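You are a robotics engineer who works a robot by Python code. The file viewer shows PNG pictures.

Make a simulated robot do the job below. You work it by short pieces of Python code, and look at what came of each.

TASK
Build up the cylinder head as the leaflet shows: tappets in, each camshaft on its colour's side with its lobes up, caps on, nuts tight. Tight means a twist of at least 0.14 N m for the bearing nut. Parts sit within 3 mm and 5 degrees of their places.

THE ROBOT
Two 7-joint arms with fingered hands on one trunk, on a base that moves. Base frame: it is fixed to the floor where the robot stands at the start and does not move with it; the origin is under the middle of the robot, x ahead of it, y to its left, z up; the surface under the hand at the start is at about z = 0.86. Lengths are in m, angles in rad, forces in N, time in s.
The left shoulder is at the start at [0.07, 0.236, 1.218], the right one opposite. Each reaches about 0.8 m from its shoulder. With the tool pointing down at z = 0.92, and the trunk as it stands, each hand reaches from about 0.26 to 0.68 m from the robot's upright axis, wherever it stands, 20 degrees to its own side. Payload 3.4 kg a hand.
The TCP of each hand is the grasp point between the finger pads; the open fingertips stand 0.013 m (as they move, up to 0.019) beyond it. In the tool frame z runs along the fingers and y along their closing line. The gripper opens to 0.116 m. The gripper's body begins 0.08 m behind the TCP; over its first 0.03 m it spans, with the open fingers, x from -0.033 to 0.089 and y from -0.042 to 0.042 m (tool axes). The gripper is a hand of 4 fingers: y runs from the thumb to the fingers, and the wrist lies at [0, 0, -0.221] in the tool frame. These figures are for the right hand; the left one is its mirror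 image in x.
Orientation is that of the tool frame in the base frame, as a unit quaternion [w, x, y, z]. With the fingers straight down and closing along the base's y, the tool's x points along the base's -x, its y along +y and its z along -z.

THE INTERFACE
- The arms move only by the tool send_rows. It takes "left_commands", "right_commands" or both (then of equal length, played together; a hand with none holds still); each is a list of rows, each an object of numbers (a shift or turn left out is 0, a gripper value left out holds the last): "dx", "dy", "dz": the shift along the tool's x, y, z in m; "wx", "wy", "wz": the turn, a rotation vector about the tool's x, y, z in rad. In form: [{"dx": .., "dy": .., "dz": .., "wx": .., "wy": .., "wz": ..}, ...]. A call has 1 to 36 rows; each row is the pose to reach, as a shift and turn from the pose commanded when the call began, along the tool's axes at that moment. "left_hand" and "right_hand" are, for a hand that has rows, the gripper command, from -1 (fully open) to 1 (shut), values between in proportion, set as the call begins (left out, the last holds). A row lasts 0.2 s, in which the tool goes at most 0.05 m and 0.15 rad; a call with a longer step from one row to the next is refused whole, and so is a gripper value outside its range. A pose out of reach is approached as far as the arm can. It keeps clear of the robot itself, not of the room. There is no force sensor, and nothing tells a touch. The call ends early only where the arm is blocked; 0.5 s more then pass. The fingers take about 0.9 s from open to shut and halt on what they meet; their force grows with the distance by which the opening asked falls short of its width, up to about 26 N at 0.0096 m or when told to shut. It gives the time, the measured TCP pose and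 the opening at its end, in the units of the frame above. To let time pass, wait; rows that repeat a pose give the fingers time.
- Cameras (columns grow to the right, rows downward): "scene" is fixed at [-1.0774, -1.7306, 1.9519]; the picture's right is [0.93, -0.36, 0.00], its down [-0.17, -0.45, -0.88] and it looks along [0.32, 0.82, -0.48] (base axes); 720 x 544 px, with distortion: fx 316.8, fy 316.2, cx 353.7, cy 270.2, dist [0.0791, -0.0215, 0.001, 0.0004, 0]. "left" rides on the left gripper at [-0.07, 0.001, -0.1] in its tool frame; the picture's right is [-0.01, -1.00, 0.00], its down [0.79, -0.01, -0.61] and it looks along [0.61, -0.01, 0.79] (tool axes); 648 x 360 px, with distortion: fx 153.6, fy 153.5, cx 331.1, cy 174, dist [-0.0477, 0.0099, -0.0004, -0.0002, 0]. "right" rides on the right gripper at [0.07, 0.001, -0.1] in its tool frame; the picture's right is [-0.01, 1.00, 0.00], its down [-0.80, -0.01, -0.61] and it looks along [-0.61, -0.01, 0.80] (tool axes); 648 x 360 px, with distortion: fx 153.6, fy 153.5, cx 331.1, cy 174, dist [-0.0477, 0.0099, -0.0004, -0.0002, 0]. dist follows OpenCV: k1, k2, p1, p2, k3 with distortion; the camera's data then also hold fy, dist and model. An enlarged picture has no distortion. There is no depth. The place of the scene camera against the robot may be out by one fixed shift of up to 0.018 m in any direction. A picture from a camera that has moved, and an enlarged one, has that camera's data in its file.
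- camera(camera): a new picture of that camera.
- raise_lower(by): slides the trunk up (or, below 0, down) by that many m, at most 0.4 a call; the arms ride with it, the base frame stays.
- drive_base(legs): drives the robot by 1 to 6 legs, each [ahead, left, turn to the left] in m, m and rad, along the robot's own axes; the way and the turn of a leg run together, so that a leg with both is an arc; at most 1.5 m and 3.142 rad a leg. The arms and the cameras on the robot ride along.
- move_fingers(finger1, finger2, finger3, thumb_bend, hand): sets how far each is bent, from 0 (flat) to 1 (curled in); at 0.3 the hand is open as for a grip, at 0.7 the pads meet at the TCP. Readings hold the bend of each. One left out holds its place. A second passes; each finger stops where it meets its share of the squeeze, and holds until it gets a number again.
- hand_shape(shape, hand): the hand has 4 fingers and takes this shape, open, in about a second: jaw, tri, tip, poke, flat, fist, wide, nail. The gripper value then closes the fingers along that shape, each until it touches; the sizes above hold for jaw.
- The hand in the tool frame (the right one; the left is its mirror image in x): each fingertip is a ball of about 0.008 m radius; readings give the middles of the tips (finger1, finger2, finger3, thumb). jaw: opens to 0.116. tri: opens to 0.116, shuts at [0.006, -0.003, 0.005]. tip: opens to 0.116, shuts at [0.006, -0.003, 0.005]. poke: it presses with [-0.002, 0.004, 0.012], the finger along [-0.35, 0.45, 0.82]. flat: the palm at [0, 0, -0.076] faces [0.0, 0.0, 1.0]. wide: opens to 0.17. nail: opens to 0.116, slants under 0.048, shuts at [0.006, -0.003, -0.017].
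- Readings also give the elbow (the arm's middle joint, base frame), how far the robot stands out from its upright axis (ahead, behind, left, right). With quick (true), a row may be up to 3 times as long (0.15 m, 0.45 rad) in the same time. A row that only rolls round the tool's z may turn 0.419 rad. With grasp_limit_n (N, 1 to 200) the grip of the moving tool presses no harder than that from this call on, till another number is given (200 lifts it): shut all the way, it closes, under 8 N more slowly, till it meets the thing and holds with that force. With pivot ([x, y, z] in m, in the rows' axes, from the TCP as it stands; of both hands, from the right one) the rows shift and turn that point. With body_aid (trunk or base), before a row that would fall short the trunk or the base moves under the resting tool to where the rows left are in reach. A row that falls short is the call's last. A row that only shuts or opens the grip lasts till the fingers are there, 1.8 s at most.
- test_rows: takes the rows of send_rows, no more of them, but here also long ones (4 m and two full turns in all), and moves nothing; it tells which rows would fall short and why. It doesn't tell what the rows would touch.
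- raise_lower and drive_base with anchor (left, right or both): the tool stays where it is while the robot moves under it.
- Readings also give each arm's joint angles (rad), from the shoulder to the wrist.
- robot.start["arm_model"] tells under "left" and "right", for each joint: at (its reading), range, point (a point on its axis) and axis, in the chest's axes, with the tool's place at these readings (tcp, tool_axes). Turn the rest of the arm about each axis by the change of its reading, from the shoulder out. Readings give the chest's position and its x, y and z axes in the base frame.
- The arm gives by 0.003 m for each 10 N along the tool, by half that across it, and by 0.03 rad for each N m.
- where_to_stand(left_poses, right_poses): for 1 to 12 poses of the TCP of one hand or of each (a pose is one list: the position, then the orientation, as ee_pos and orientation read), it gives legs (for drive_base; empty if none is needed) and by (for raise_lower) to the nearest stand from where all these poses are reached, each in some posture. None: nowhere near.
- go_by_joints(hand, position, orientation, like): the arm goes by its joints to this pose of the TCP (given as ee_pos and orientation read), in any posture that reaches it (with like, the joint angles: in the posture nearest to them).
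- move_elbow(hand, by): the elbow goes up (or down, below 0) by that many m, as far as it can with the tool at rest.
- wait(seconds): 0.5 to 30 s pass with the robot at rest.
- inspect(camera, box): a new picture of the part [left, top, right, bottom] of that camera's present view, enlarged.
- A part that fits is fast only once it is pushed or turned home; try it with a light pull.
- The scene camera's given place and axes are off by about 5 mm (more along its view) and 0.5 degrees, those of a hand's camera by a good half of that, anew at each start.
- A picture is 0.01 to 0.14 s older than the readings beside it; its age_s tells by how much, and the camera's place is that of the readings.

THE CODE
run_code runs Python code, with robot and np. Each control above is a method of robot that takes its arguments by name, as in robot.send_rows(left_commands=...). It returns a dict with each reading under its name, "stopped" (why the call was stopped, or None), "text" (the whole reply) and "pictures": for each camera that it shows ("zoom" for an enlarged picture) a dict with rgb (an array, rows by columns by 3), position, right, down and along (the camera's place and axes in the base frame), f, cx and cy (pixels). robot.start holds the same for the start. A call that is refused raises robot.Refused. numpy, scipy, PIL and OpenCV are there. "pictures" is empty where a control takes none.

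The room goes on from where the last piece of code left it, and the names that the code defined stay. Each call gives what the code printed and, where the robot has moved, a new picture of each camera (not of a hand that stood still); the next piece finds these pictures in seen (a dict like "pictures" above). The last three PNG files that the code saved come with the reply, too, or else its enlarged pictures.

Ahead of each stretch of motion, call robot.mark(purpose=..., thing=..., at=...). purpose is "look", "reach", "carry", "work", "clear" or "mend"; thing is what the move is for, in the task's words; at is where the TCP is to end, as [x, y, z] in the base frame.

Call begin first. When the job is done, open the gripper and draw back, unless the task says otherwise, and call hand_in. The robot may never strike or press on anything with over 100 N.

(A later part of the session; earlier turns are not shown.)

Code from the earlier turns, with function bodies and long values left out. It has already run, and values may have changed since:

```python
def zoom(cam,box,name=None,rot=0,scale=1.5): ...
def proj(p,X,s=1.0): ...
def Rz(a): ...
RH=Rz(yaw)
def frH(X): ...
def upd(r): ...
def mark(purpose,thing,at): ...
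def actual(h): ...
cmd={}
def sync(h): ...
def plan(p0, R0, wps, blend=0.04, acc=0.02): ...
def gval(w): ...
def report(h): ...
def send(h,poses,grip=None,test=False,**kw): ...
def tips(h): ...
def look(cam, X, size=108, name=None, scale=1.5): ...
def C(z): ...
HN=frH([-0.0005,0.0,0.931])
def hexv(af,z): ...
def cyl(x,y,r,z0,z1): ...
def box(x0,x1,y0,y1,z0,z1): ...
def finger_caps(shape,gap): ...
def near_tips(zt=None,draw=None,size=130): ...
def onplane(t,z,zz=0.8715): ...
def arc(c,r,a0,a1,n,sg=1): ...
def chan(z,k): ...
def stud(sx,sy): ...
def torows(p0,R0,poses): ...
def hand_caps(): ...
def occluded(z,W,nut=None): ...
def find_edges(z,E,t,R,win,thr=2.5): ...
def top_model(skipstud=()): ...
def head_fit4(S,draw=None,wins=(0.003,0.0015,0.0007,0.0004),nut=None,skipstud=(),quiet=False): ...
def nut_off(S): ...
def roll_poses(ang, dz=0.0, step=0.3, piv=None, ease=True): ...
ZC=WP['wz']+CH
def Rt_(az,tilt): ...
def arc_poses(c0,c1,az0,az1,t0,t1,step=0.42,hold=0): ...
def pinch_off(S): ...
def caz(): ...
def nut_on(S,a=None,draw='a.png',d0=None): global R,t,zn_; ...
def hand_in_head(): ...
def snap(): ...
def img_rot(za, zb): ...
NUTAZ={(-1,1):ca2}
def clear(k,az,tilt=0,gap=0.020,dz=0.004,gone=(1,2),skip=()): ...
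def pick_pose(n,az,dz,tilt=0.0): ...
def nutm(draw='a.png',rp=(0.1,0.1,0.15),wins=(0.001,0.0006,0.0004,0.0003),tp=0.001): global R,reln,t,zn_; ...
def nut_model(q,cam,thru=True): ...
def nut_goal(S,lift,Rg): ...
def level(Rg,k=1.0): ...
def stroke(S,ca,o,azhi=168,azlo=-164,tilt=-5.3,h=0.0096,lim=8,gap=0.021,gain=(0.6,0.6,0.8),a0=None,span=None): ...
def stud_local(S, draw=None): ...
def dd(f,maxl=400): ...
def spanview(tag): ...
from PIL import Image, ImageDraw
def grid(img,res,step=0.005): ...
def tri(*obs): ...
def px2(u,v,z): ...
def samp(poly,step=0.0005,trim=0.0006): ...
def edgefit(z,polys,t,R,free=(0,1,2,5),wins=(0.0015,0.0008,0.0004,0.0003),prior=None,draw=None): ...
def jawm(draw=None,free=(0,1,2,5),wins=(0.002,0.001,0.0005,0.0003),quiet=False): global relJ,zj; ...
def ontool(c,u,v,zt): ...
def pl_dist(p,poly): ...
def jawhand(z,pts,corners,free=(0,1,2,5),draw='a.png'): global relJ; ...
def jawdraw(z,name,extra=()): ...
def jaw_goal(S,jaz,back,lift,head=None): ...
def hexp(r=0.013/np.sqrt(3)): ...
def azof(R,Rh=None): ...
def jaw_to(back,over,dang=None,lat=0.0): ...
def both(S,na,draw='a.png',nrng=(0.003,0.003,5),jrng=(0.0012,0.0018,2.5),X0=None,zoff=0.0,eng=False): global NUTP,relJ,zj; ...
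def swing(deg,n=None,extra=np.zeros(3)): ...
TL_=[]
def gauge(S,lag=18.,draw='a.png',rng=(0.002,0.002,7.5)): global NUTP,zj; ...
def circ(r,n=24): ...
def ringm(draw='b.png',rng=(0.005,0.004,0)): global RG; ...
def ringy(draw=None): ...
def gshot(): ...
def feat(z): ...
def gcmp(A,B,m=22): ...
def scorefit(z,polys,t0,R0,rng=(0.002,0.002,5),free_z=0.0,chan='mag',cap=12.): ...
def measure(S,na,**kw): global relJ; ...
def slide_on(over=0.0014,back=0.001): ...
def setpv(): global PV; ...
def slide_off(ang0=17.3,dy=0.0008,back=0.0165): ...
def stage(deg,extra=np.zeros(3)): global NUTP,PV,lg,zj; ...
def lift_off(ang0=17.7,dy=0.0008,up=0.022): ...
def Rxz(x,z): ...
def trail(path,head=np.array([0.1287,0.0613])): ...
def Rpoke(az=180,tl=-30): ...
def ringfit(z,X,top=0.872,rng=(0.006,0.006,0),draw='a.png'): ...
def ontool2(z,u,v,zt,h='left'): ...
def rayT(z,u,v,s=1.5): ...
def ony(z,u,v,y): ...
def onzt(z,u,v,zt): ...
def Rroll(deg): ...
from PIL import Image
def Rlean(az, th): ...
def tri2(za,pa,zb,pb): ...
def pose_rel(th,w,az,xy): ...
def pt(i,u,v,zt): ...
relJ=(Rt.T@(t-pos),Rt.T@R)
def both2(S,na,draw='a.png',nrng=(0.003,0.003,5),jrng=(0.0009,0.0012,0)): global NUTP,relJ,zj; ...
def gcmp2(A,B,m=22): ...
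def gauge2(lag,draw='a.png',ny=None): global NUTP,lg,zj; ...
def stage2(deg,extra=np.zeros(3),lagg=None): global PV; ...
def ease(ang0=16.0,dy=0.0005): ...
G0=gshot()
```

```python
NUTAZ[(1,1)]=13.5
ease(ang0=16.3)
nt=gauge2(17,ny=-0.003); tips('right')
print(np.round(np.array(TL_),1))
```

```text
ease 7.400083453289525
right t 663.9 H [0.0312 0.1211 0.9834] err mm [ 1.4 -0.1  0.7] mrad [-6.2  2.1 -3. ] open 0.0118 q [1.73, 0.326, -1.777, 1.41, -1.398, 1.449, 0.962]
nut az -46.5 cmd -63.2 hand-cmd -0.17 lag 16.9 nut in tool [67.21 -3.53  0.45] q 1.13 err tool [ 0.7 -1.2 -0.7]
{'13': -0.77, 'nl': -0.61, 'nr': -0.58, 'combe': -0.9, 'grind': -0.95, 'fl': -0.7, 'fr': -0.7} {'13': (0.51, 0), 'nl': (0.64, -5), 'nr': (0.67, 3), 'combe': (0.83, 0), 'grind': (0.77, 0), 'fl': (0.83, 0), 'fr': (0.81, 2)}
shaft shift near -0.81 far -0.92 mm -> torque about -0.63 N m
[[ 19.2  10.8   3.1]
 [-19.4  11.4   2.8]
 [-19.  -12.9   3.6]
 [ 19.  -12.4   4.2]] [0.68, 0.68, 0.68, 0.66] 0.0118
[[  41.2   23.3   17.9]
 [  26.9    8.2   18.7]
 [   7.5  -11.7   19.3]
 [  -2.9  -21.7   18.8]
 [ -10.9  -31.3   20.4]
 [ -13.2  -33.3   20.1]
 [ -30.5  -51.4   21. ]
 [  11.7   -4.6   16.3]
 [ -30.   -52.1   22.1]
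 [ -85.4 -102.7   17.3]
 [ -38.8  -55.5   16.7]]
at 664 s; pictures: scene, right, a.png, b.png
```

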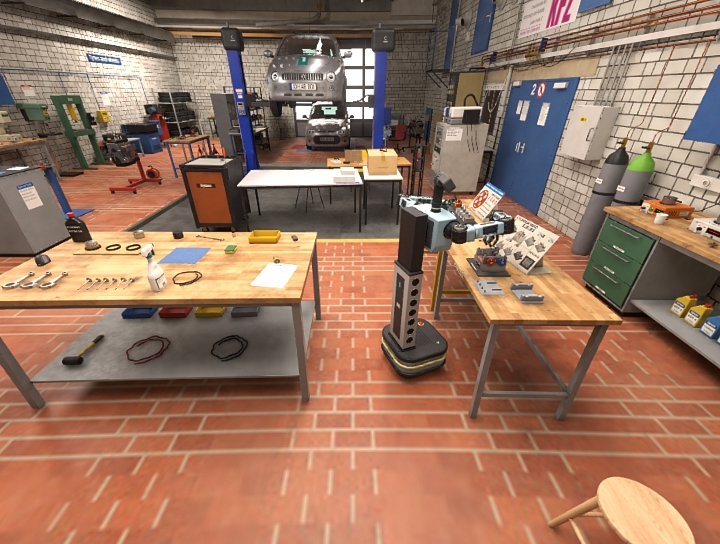

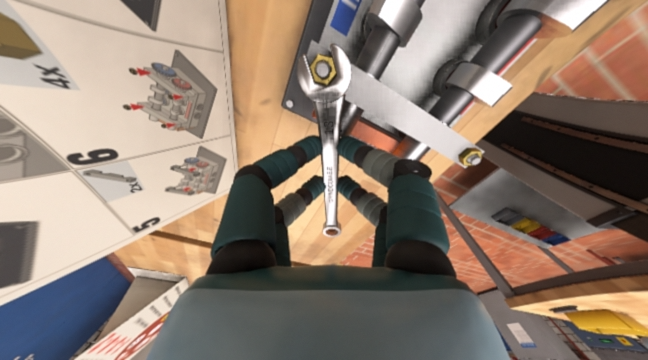

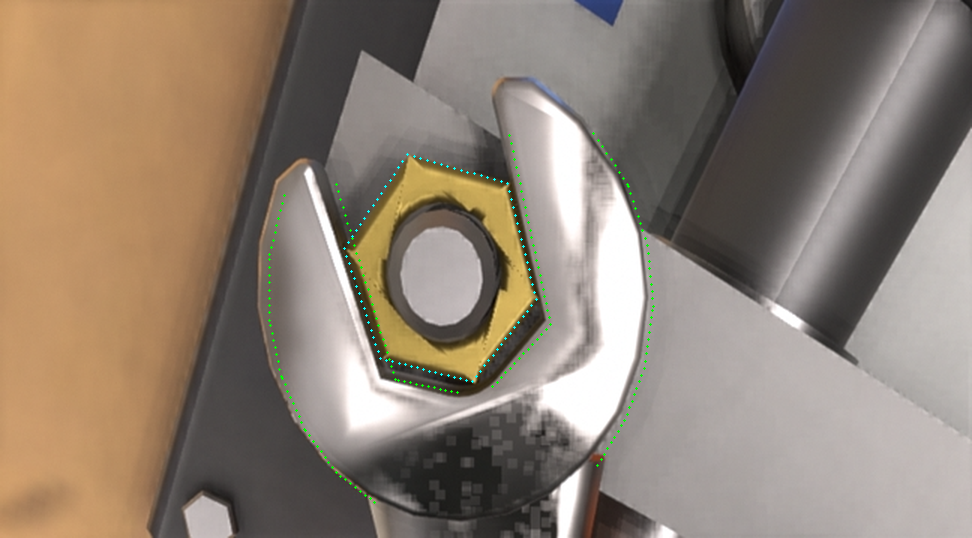

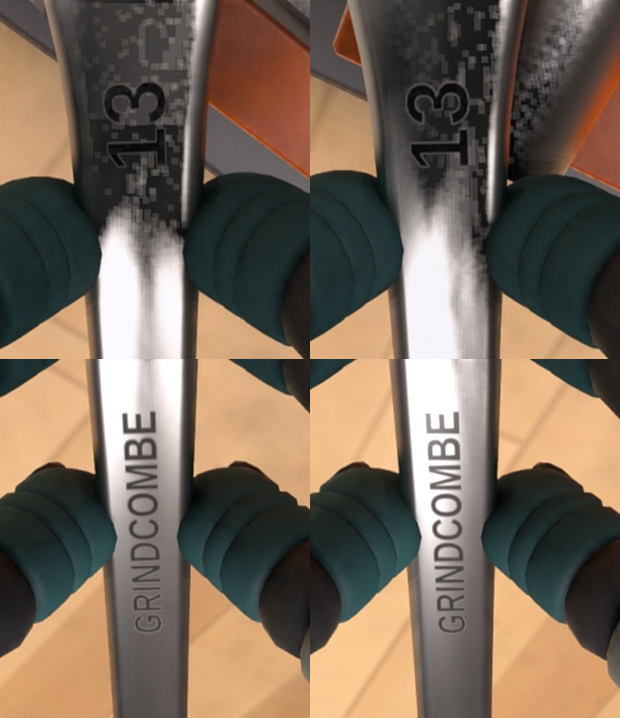

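```python
p0,R0=cmd['right']; dj=(R0@relJ[1])[:,0]
pb=p0-dj*0.019
off=[(p0-dj*0.019*u,R0) for u in (0.07,0.27,0.58)]
pg=frH([-0.0618,-0.2612,0.897]);Rg=Rt_(-90,0)
wps=[(pb,R0,0.008),(pb+[0,0,0.045]-dj*0.004,R0,0.022),(frH([-0.01,-0.05,1.04]),Rt_(-78,0),0.045),(frH([-0.025,-0.245,1.02]),Rt_(-88,0),0.045),(pg+[0,0,0.025],Rg,0.035),(pg,Rg,0.012)]
ps=off+plan(*off[-1],wps,blend=0.035)
r=send('right',ps,test=True)
if 'every row' in r['text']:
    mark('carry','spanner',pg)
    send('right',ps)
    tips('right'); g=gshot(); gcmp2(G0,g)
    z=zoom('right',[252,40,432,260],'z0.png');z['cam']='right'
    zs=look('scene',actual('right')[0],size=60,name='z1.png')
```

```text
21 every row is in reach
right fingertips at the last pose, as now bent (base frame): [[0.338, -0.479, 0.895], [0.352, -0.444, 0.895], [0.373, -0.452, 0.894], [0.36, -0.488, 0.894]]
right t 668.6 H [-0.0609 -0.2635  0.8981] err mm [ 0.9 -2.3  1.1] mrad [-0.8  1.5 -1.5] open 0.0125 q [1.742, 1.866, -2.039, 2.384, -1.831, 1.4, 0.923]
[[ 19.2  10.8   3.1]
 [-19.4  11.4   2.8]
 [-18.9 -10.8   3.6]
 [ 18.1 -12.8   4.8]] [0.69, 0.68, 0.68, 0.66] 0.0125
{'13': -1.28, 'nl': -0.61, 'nr': -0.82, 'combe': -1.22, 'grind': -1.14, 'fl': -0.57, 'fr': -0.91} {'13': (0.54, -1), 'nl': (0.54, 0), 'nr': (0.68, 3), 'combe': (0.9, 0), 'grind': (0.7, 0), 'fl': (0.69, 0), 'fr': (0.72, 3)}
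shaft shift near -1.26 far -1.18 mm -> torque about -0.86 N m
at 669 s; pictures: scene, right, z0.png, z1.png
```

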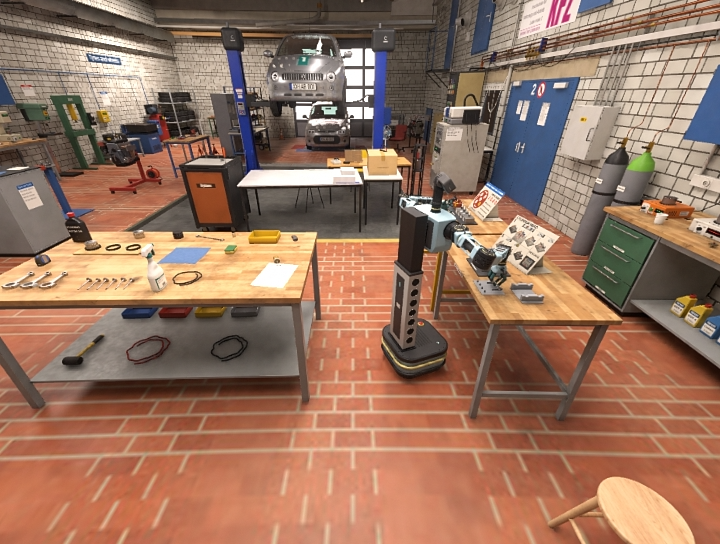

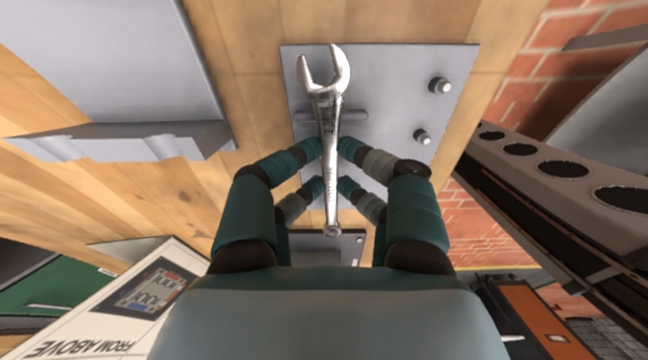

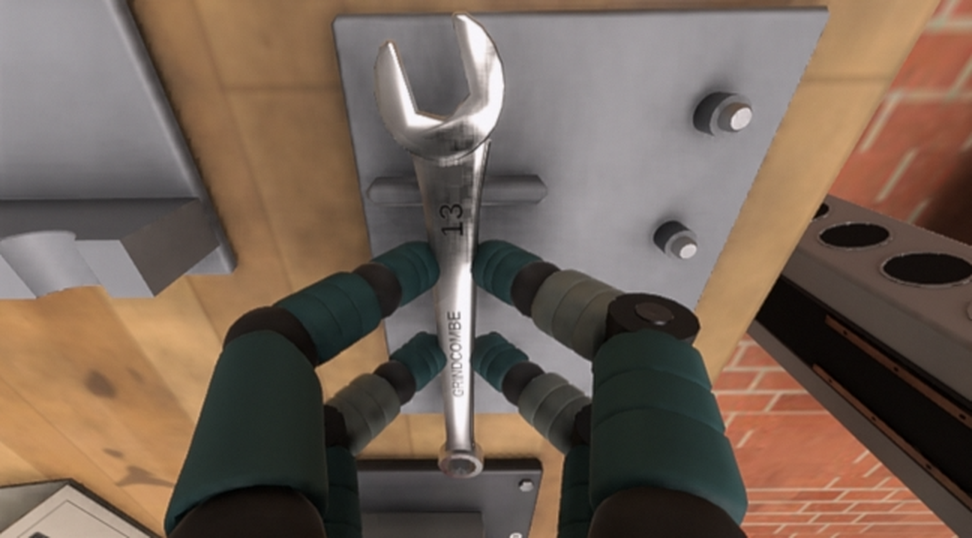

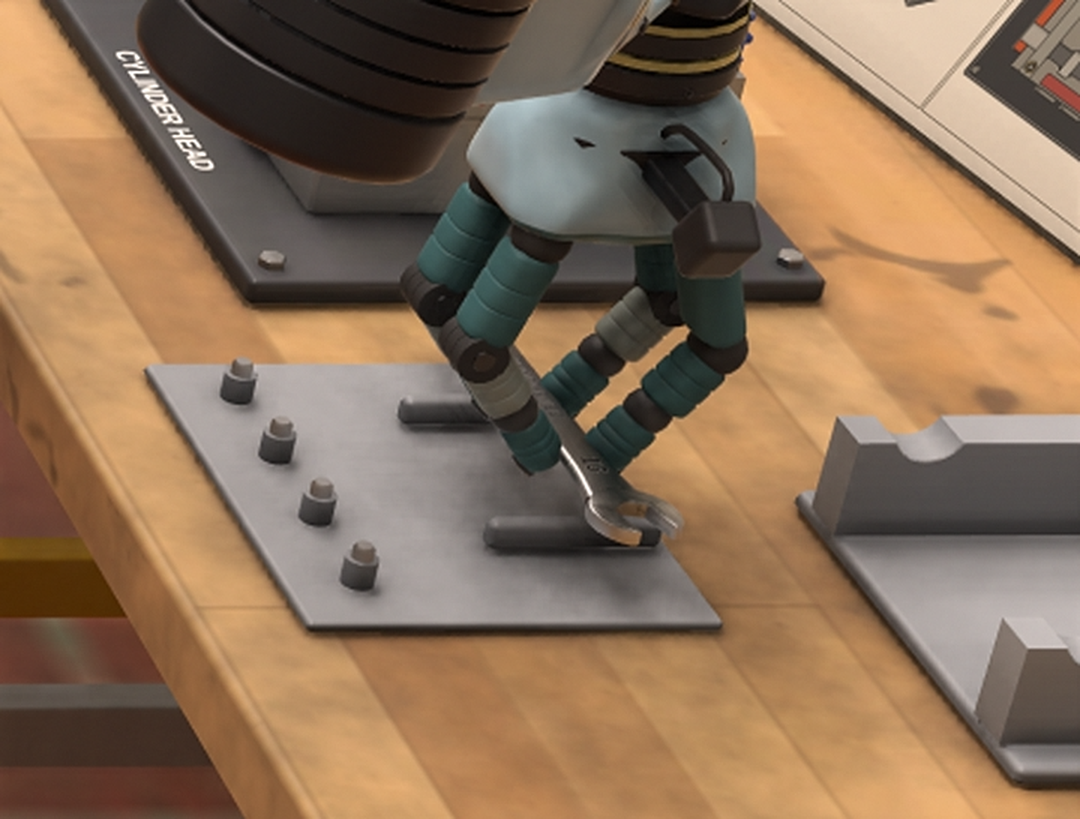

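```python
p0,R0=cmd['right'];pos,Rt=actual('right')
tg=frH([-0.0632,-0.2628,0.8820]); pg=p0+(tg-pos)
mark('carry','spanner',tg)
send('right',[(p0+(pg-p0)*u,R0) for u in (0.2,0.55,0.82,0.96,1.0)])
mark('clear','spanner',tg)
send('right',[(pg,R0)]*2,grip=gval(0.032))
tips('right')
z=zoom('right',[252,40,432,260],'z0.png');z['cam']='right'
zs=look('scene',actual('right')[0],size=60,name='z1.png')
```

```text
right t 670.2 H [-0.0622 -0.2618  0.8826] err mm [ 1.8 -1.3  1.7] mrad [-0.4 -1.7 -2.7] open 0.0125 q [1.709, 1.85, -2.073, 2.374, -1.871, 1.342, 0.941]
right t 671.5 H [-0.0622 -0.2617  0.8827] err mm [ 1.9 -1.2  1.8] mrad [-0.6 -1.6 -2.5] open 0.0337 q [1.709, 1.85, -2.073, 2.374, -1.871, 1.344, 0.941]
[[ 18.8  23.7   3.7]
 [-18.7  23.3   4.9]
 [-18.6 -23.4   4.7]
 [ 17.9 -23.7   4.3]] [0.59, 0.59, 0.59, 0.58] 0.0337
at 672 s; pictures: scene, right, z0.png, z1.png
```

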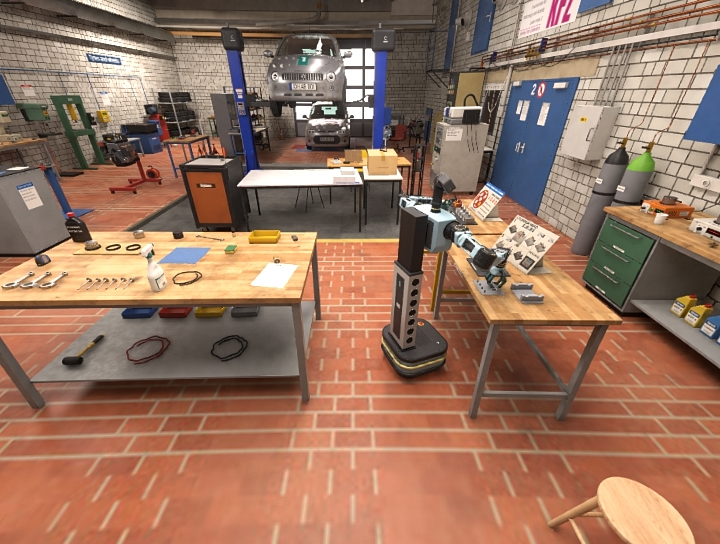

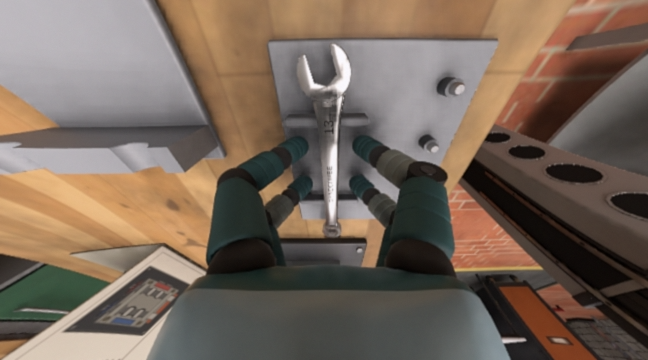

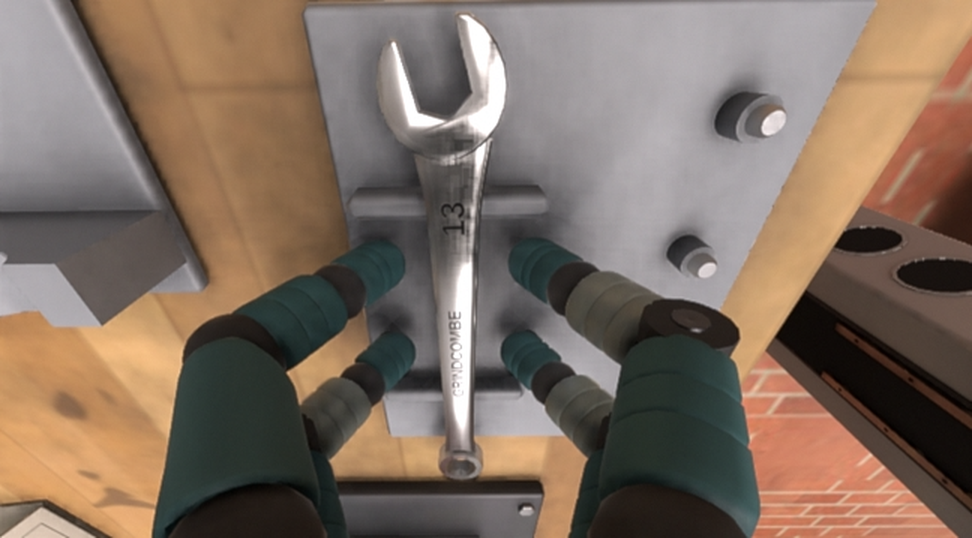

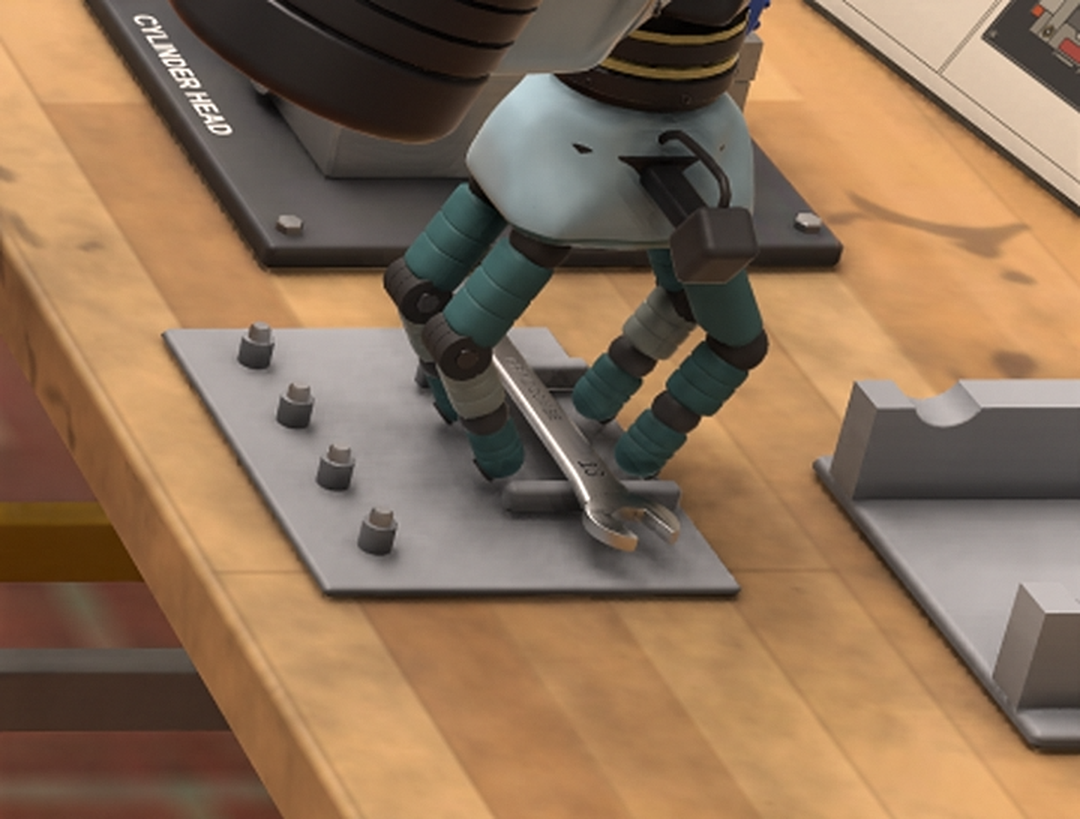

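```python
p0,R0=cmd['right']
pg=frH([0.0,-0.27,1.13]);Rg=Rt_(-45,0)
psR=plan(p0,R0,[(p0+[0,0,0.04],R0,0.02),(frH([-0.015,-0.265,1.02]),Rt_(-75,0),0.045),(pg,Rg,0.045)],blend=0.03)
l0,L0=sync('left'); lg_=l0+np.array([-0.07,0.07,0.0])
n=len(psR); u=np.arange(1,n+1)/n; u=u*u*(3-2*u)
psL=[(l0+(lg_-l0)*a,L0) for a in u]
rr=torows(p0,R0,psR); rl=torows(l0,L0,psL)
t=robot.test_rows(right_commands=rr,left_commands=rl); print(n,t['text'][:500])
if 'every row' in t['text'] and 'short' not in t['text']:
    mark('clear','spanner',pg)
    r=upd(robot.send_rows(right_commands=rr,left_commands=rl,right_hand=gval(0.06),left_hand=-1)); cmd['right']=psR[-1]; cmd['left']=psL[-1]
    report('right');report('left')
    zs=look('scene',frH([0,-0.1,0.92]),size=130,name='z0.png')
    zr=look('right',HN+[0,0,0.02],size=170,name='z1.png')
    zl=look('left',HN+[0,0,0.02],size=108,name='z2.png')
```

```text
11 every row is in reach
left fingertips at the last pose, as now bent (base frame): [[0.42, 0.286, 1.13], [0.382, 0.286, 1.13], [0.382, 0.286, 1.17], [0.42, 0.286, 1.17]]
right fingertips at the last pose, as now bent (base frame): [[0.395, -0.523, 1.127], [0.38, -0.488, 1.126], [0.423, -0.469, 1.127], [0.438, -0.502, 1.127]]
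right t 674.3 H [-0.0003 -0.2712  1.1306] err mm [-0.3 -1.2  0.6] mrad [ 1.6 -0.6 -2.8] open 0.0593 q [2.046, 1.593, -1.534, 2.047, -1.33, 2.023, 0.096]
left t 674.3 H [-0.2827  0.4397  1.1487] err mm [-1.4  0.8 -1.4] mrad [ 0.8 -1.   0.6] open 0.1157 q [0.838, 1.805, -1.143, 1.628, 0.096, 1.726, -1.874]
at 674 s; pictures: scene, right, left, z0.png, z1.png, z2.png
```

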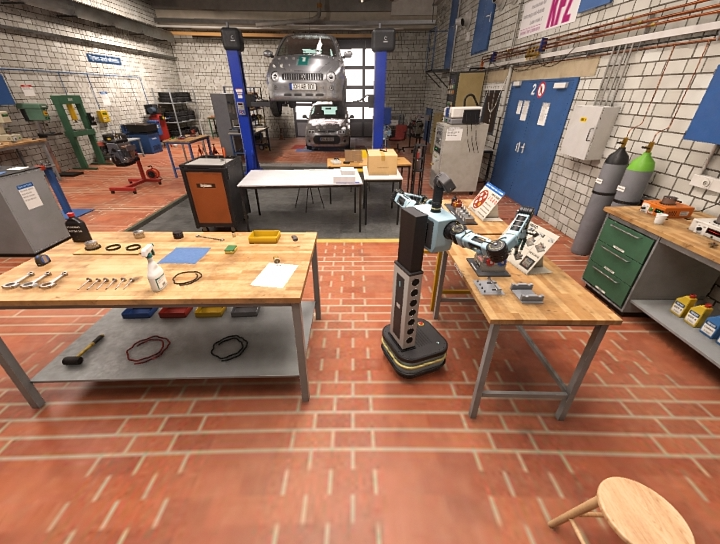

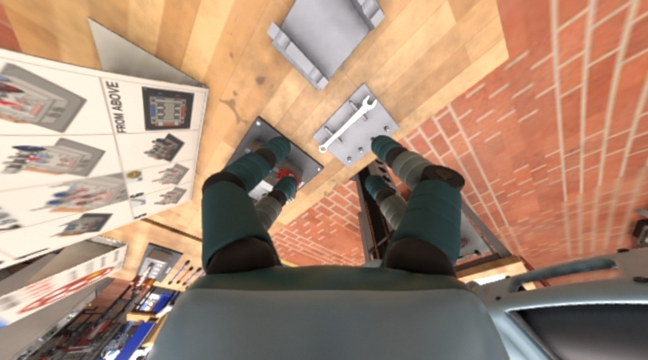

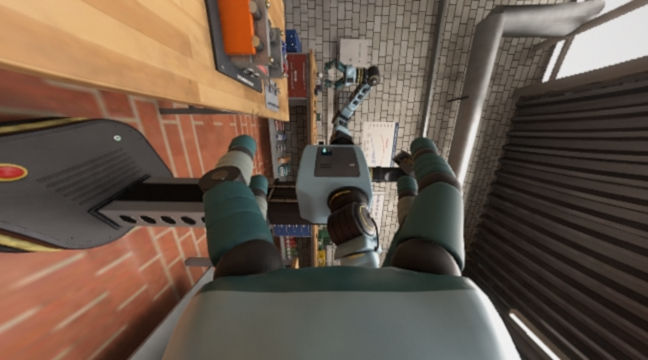

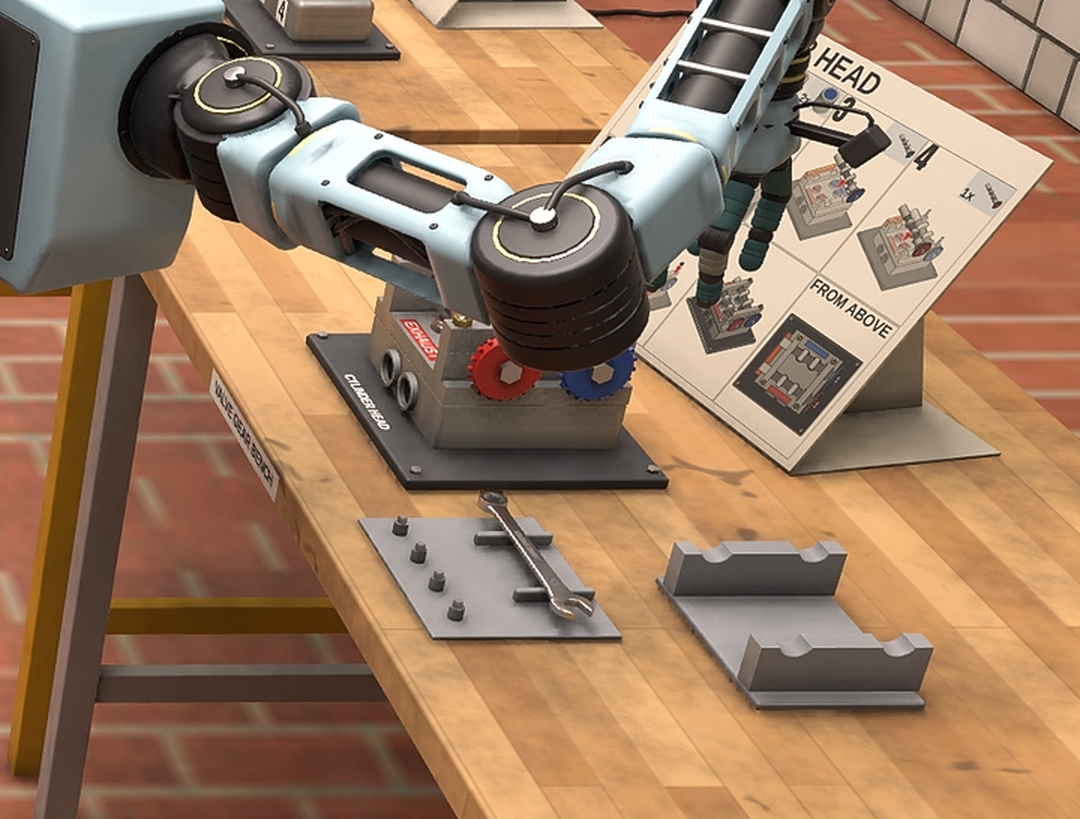

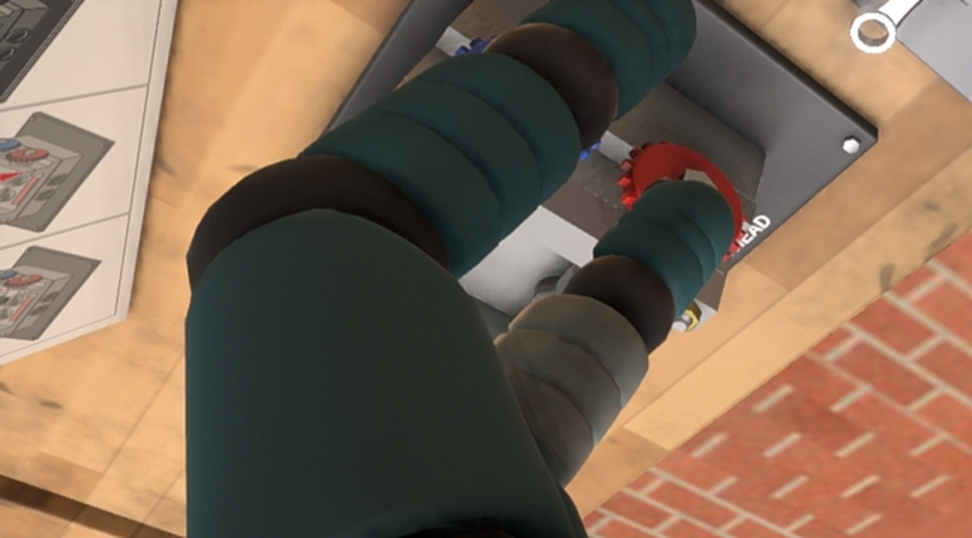

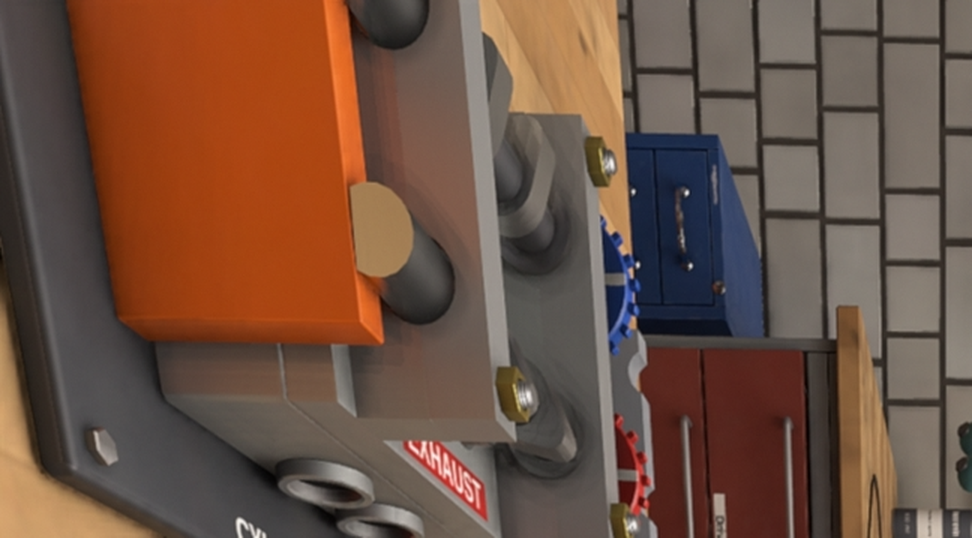

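```python
zl=look('left',frH([0,-0.05,0.975]),size=108,name='z2.png',scale=2)
c=C(zl); im=Image.open('z2.png').convert('RGB'); dr=ImageDraw.Draw(im)
for sx in(-1,1):
    for sy in(-1,1):
        S_=stud(sx,sy)
        for zz,col in((ZC,(0,255,0)),(ZC+0.0065,(0,255,255))):
            P=np.array([HN+RH@np.array([S_[0]+0.0068*np.cos(a),S_[1]+0.0068*np.sin(a),zz]) for a in np.linspace(0,6.283,14)])
            for u,v in (proj(c,P)+0.5)*2-0.5: dr.ellipse([u-1,v-1,u+1,v+1],fill=col)
    P=np.array([frH([0.036*sx,-0.09,z_]) for z_ in np.linspace(0.955,0.985,8)])
    for u,v in (proj(c,P)+0.5)*2-0.5: dr.ellipse([u-1,v-1,u+1,v+1],fill=(255,255,0))
im.rotate(90,expand=True).save('a.png')
```

```text
at 674 s; pictures: z2.png, a.png
```

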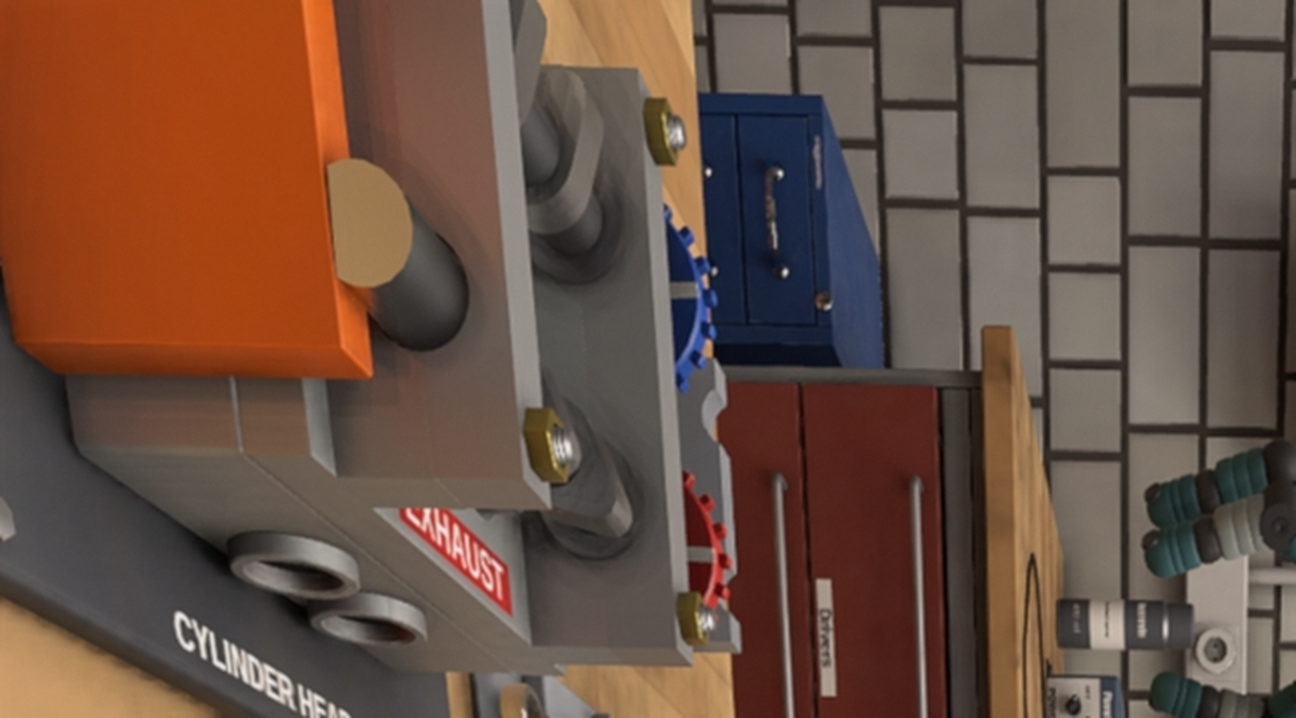

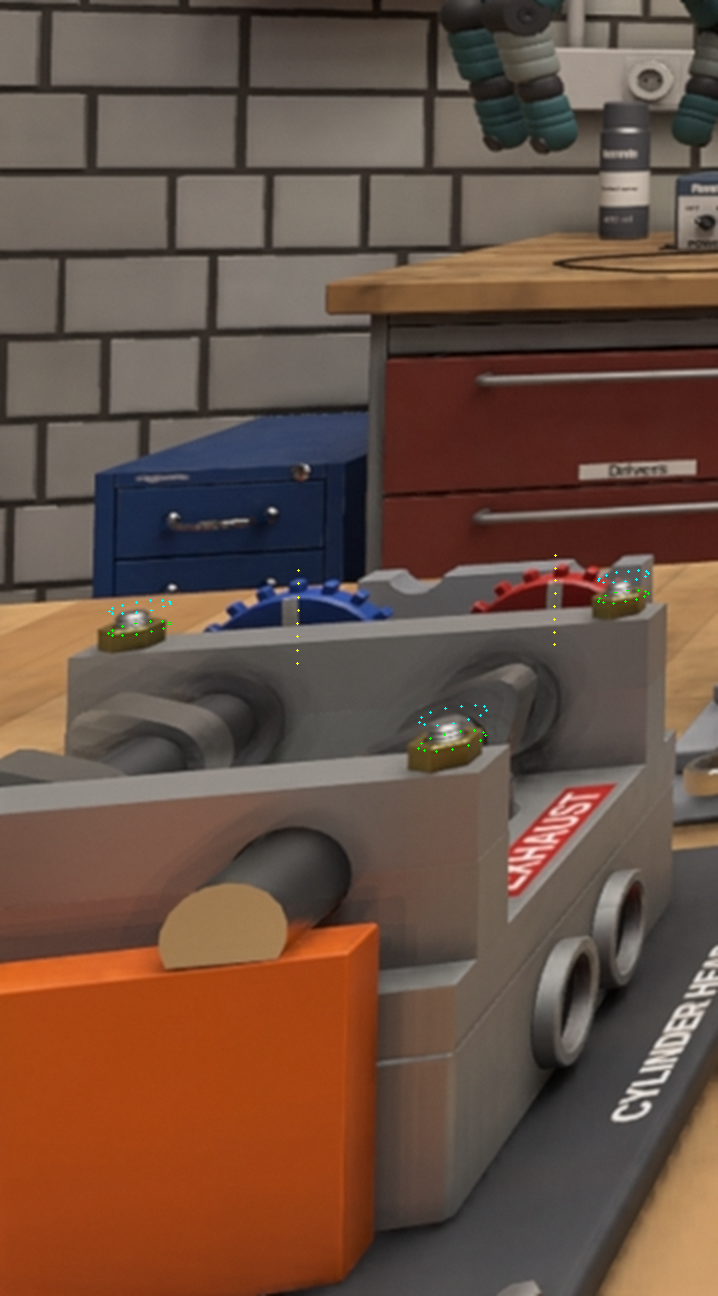

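```python
z=zoom('left',[200,0,308,60],'z0.png',rot=90)
z=look('right',frH([-0.062,-0.255,0.878]),size=140,name='z1.png')
for nm,uv in dict().items(): pass
z=zoom('scene',[430,170,570,320],'z2.png',scale=1.2)
```

```text
at 674 s; pictures: z0.png, z1.png, z2.png
```

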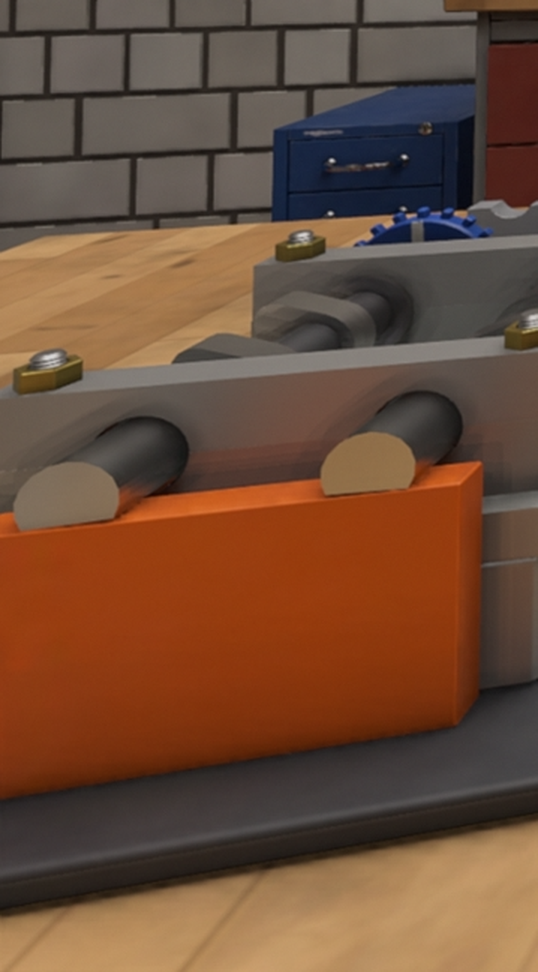

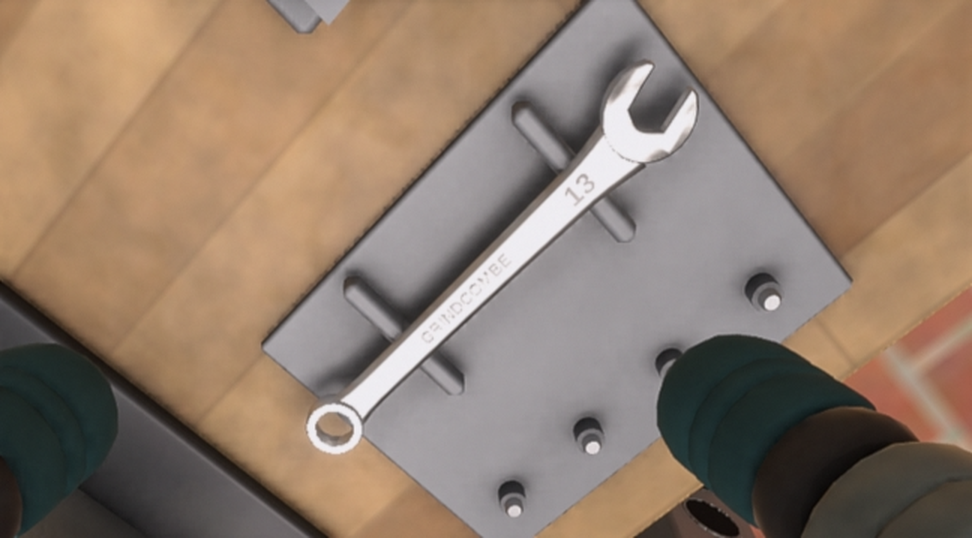

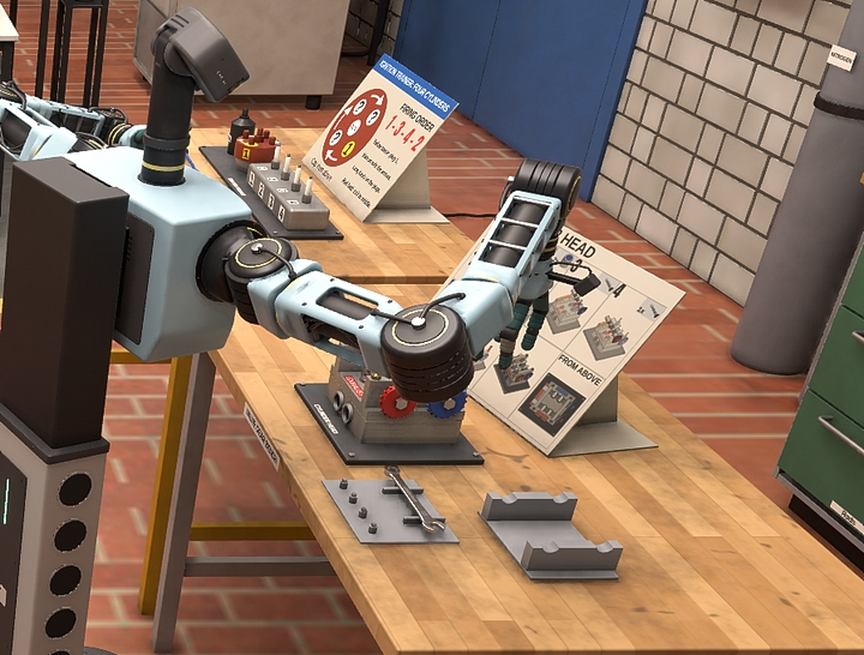

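Request:
hand_in()

```text
Handed in.
```

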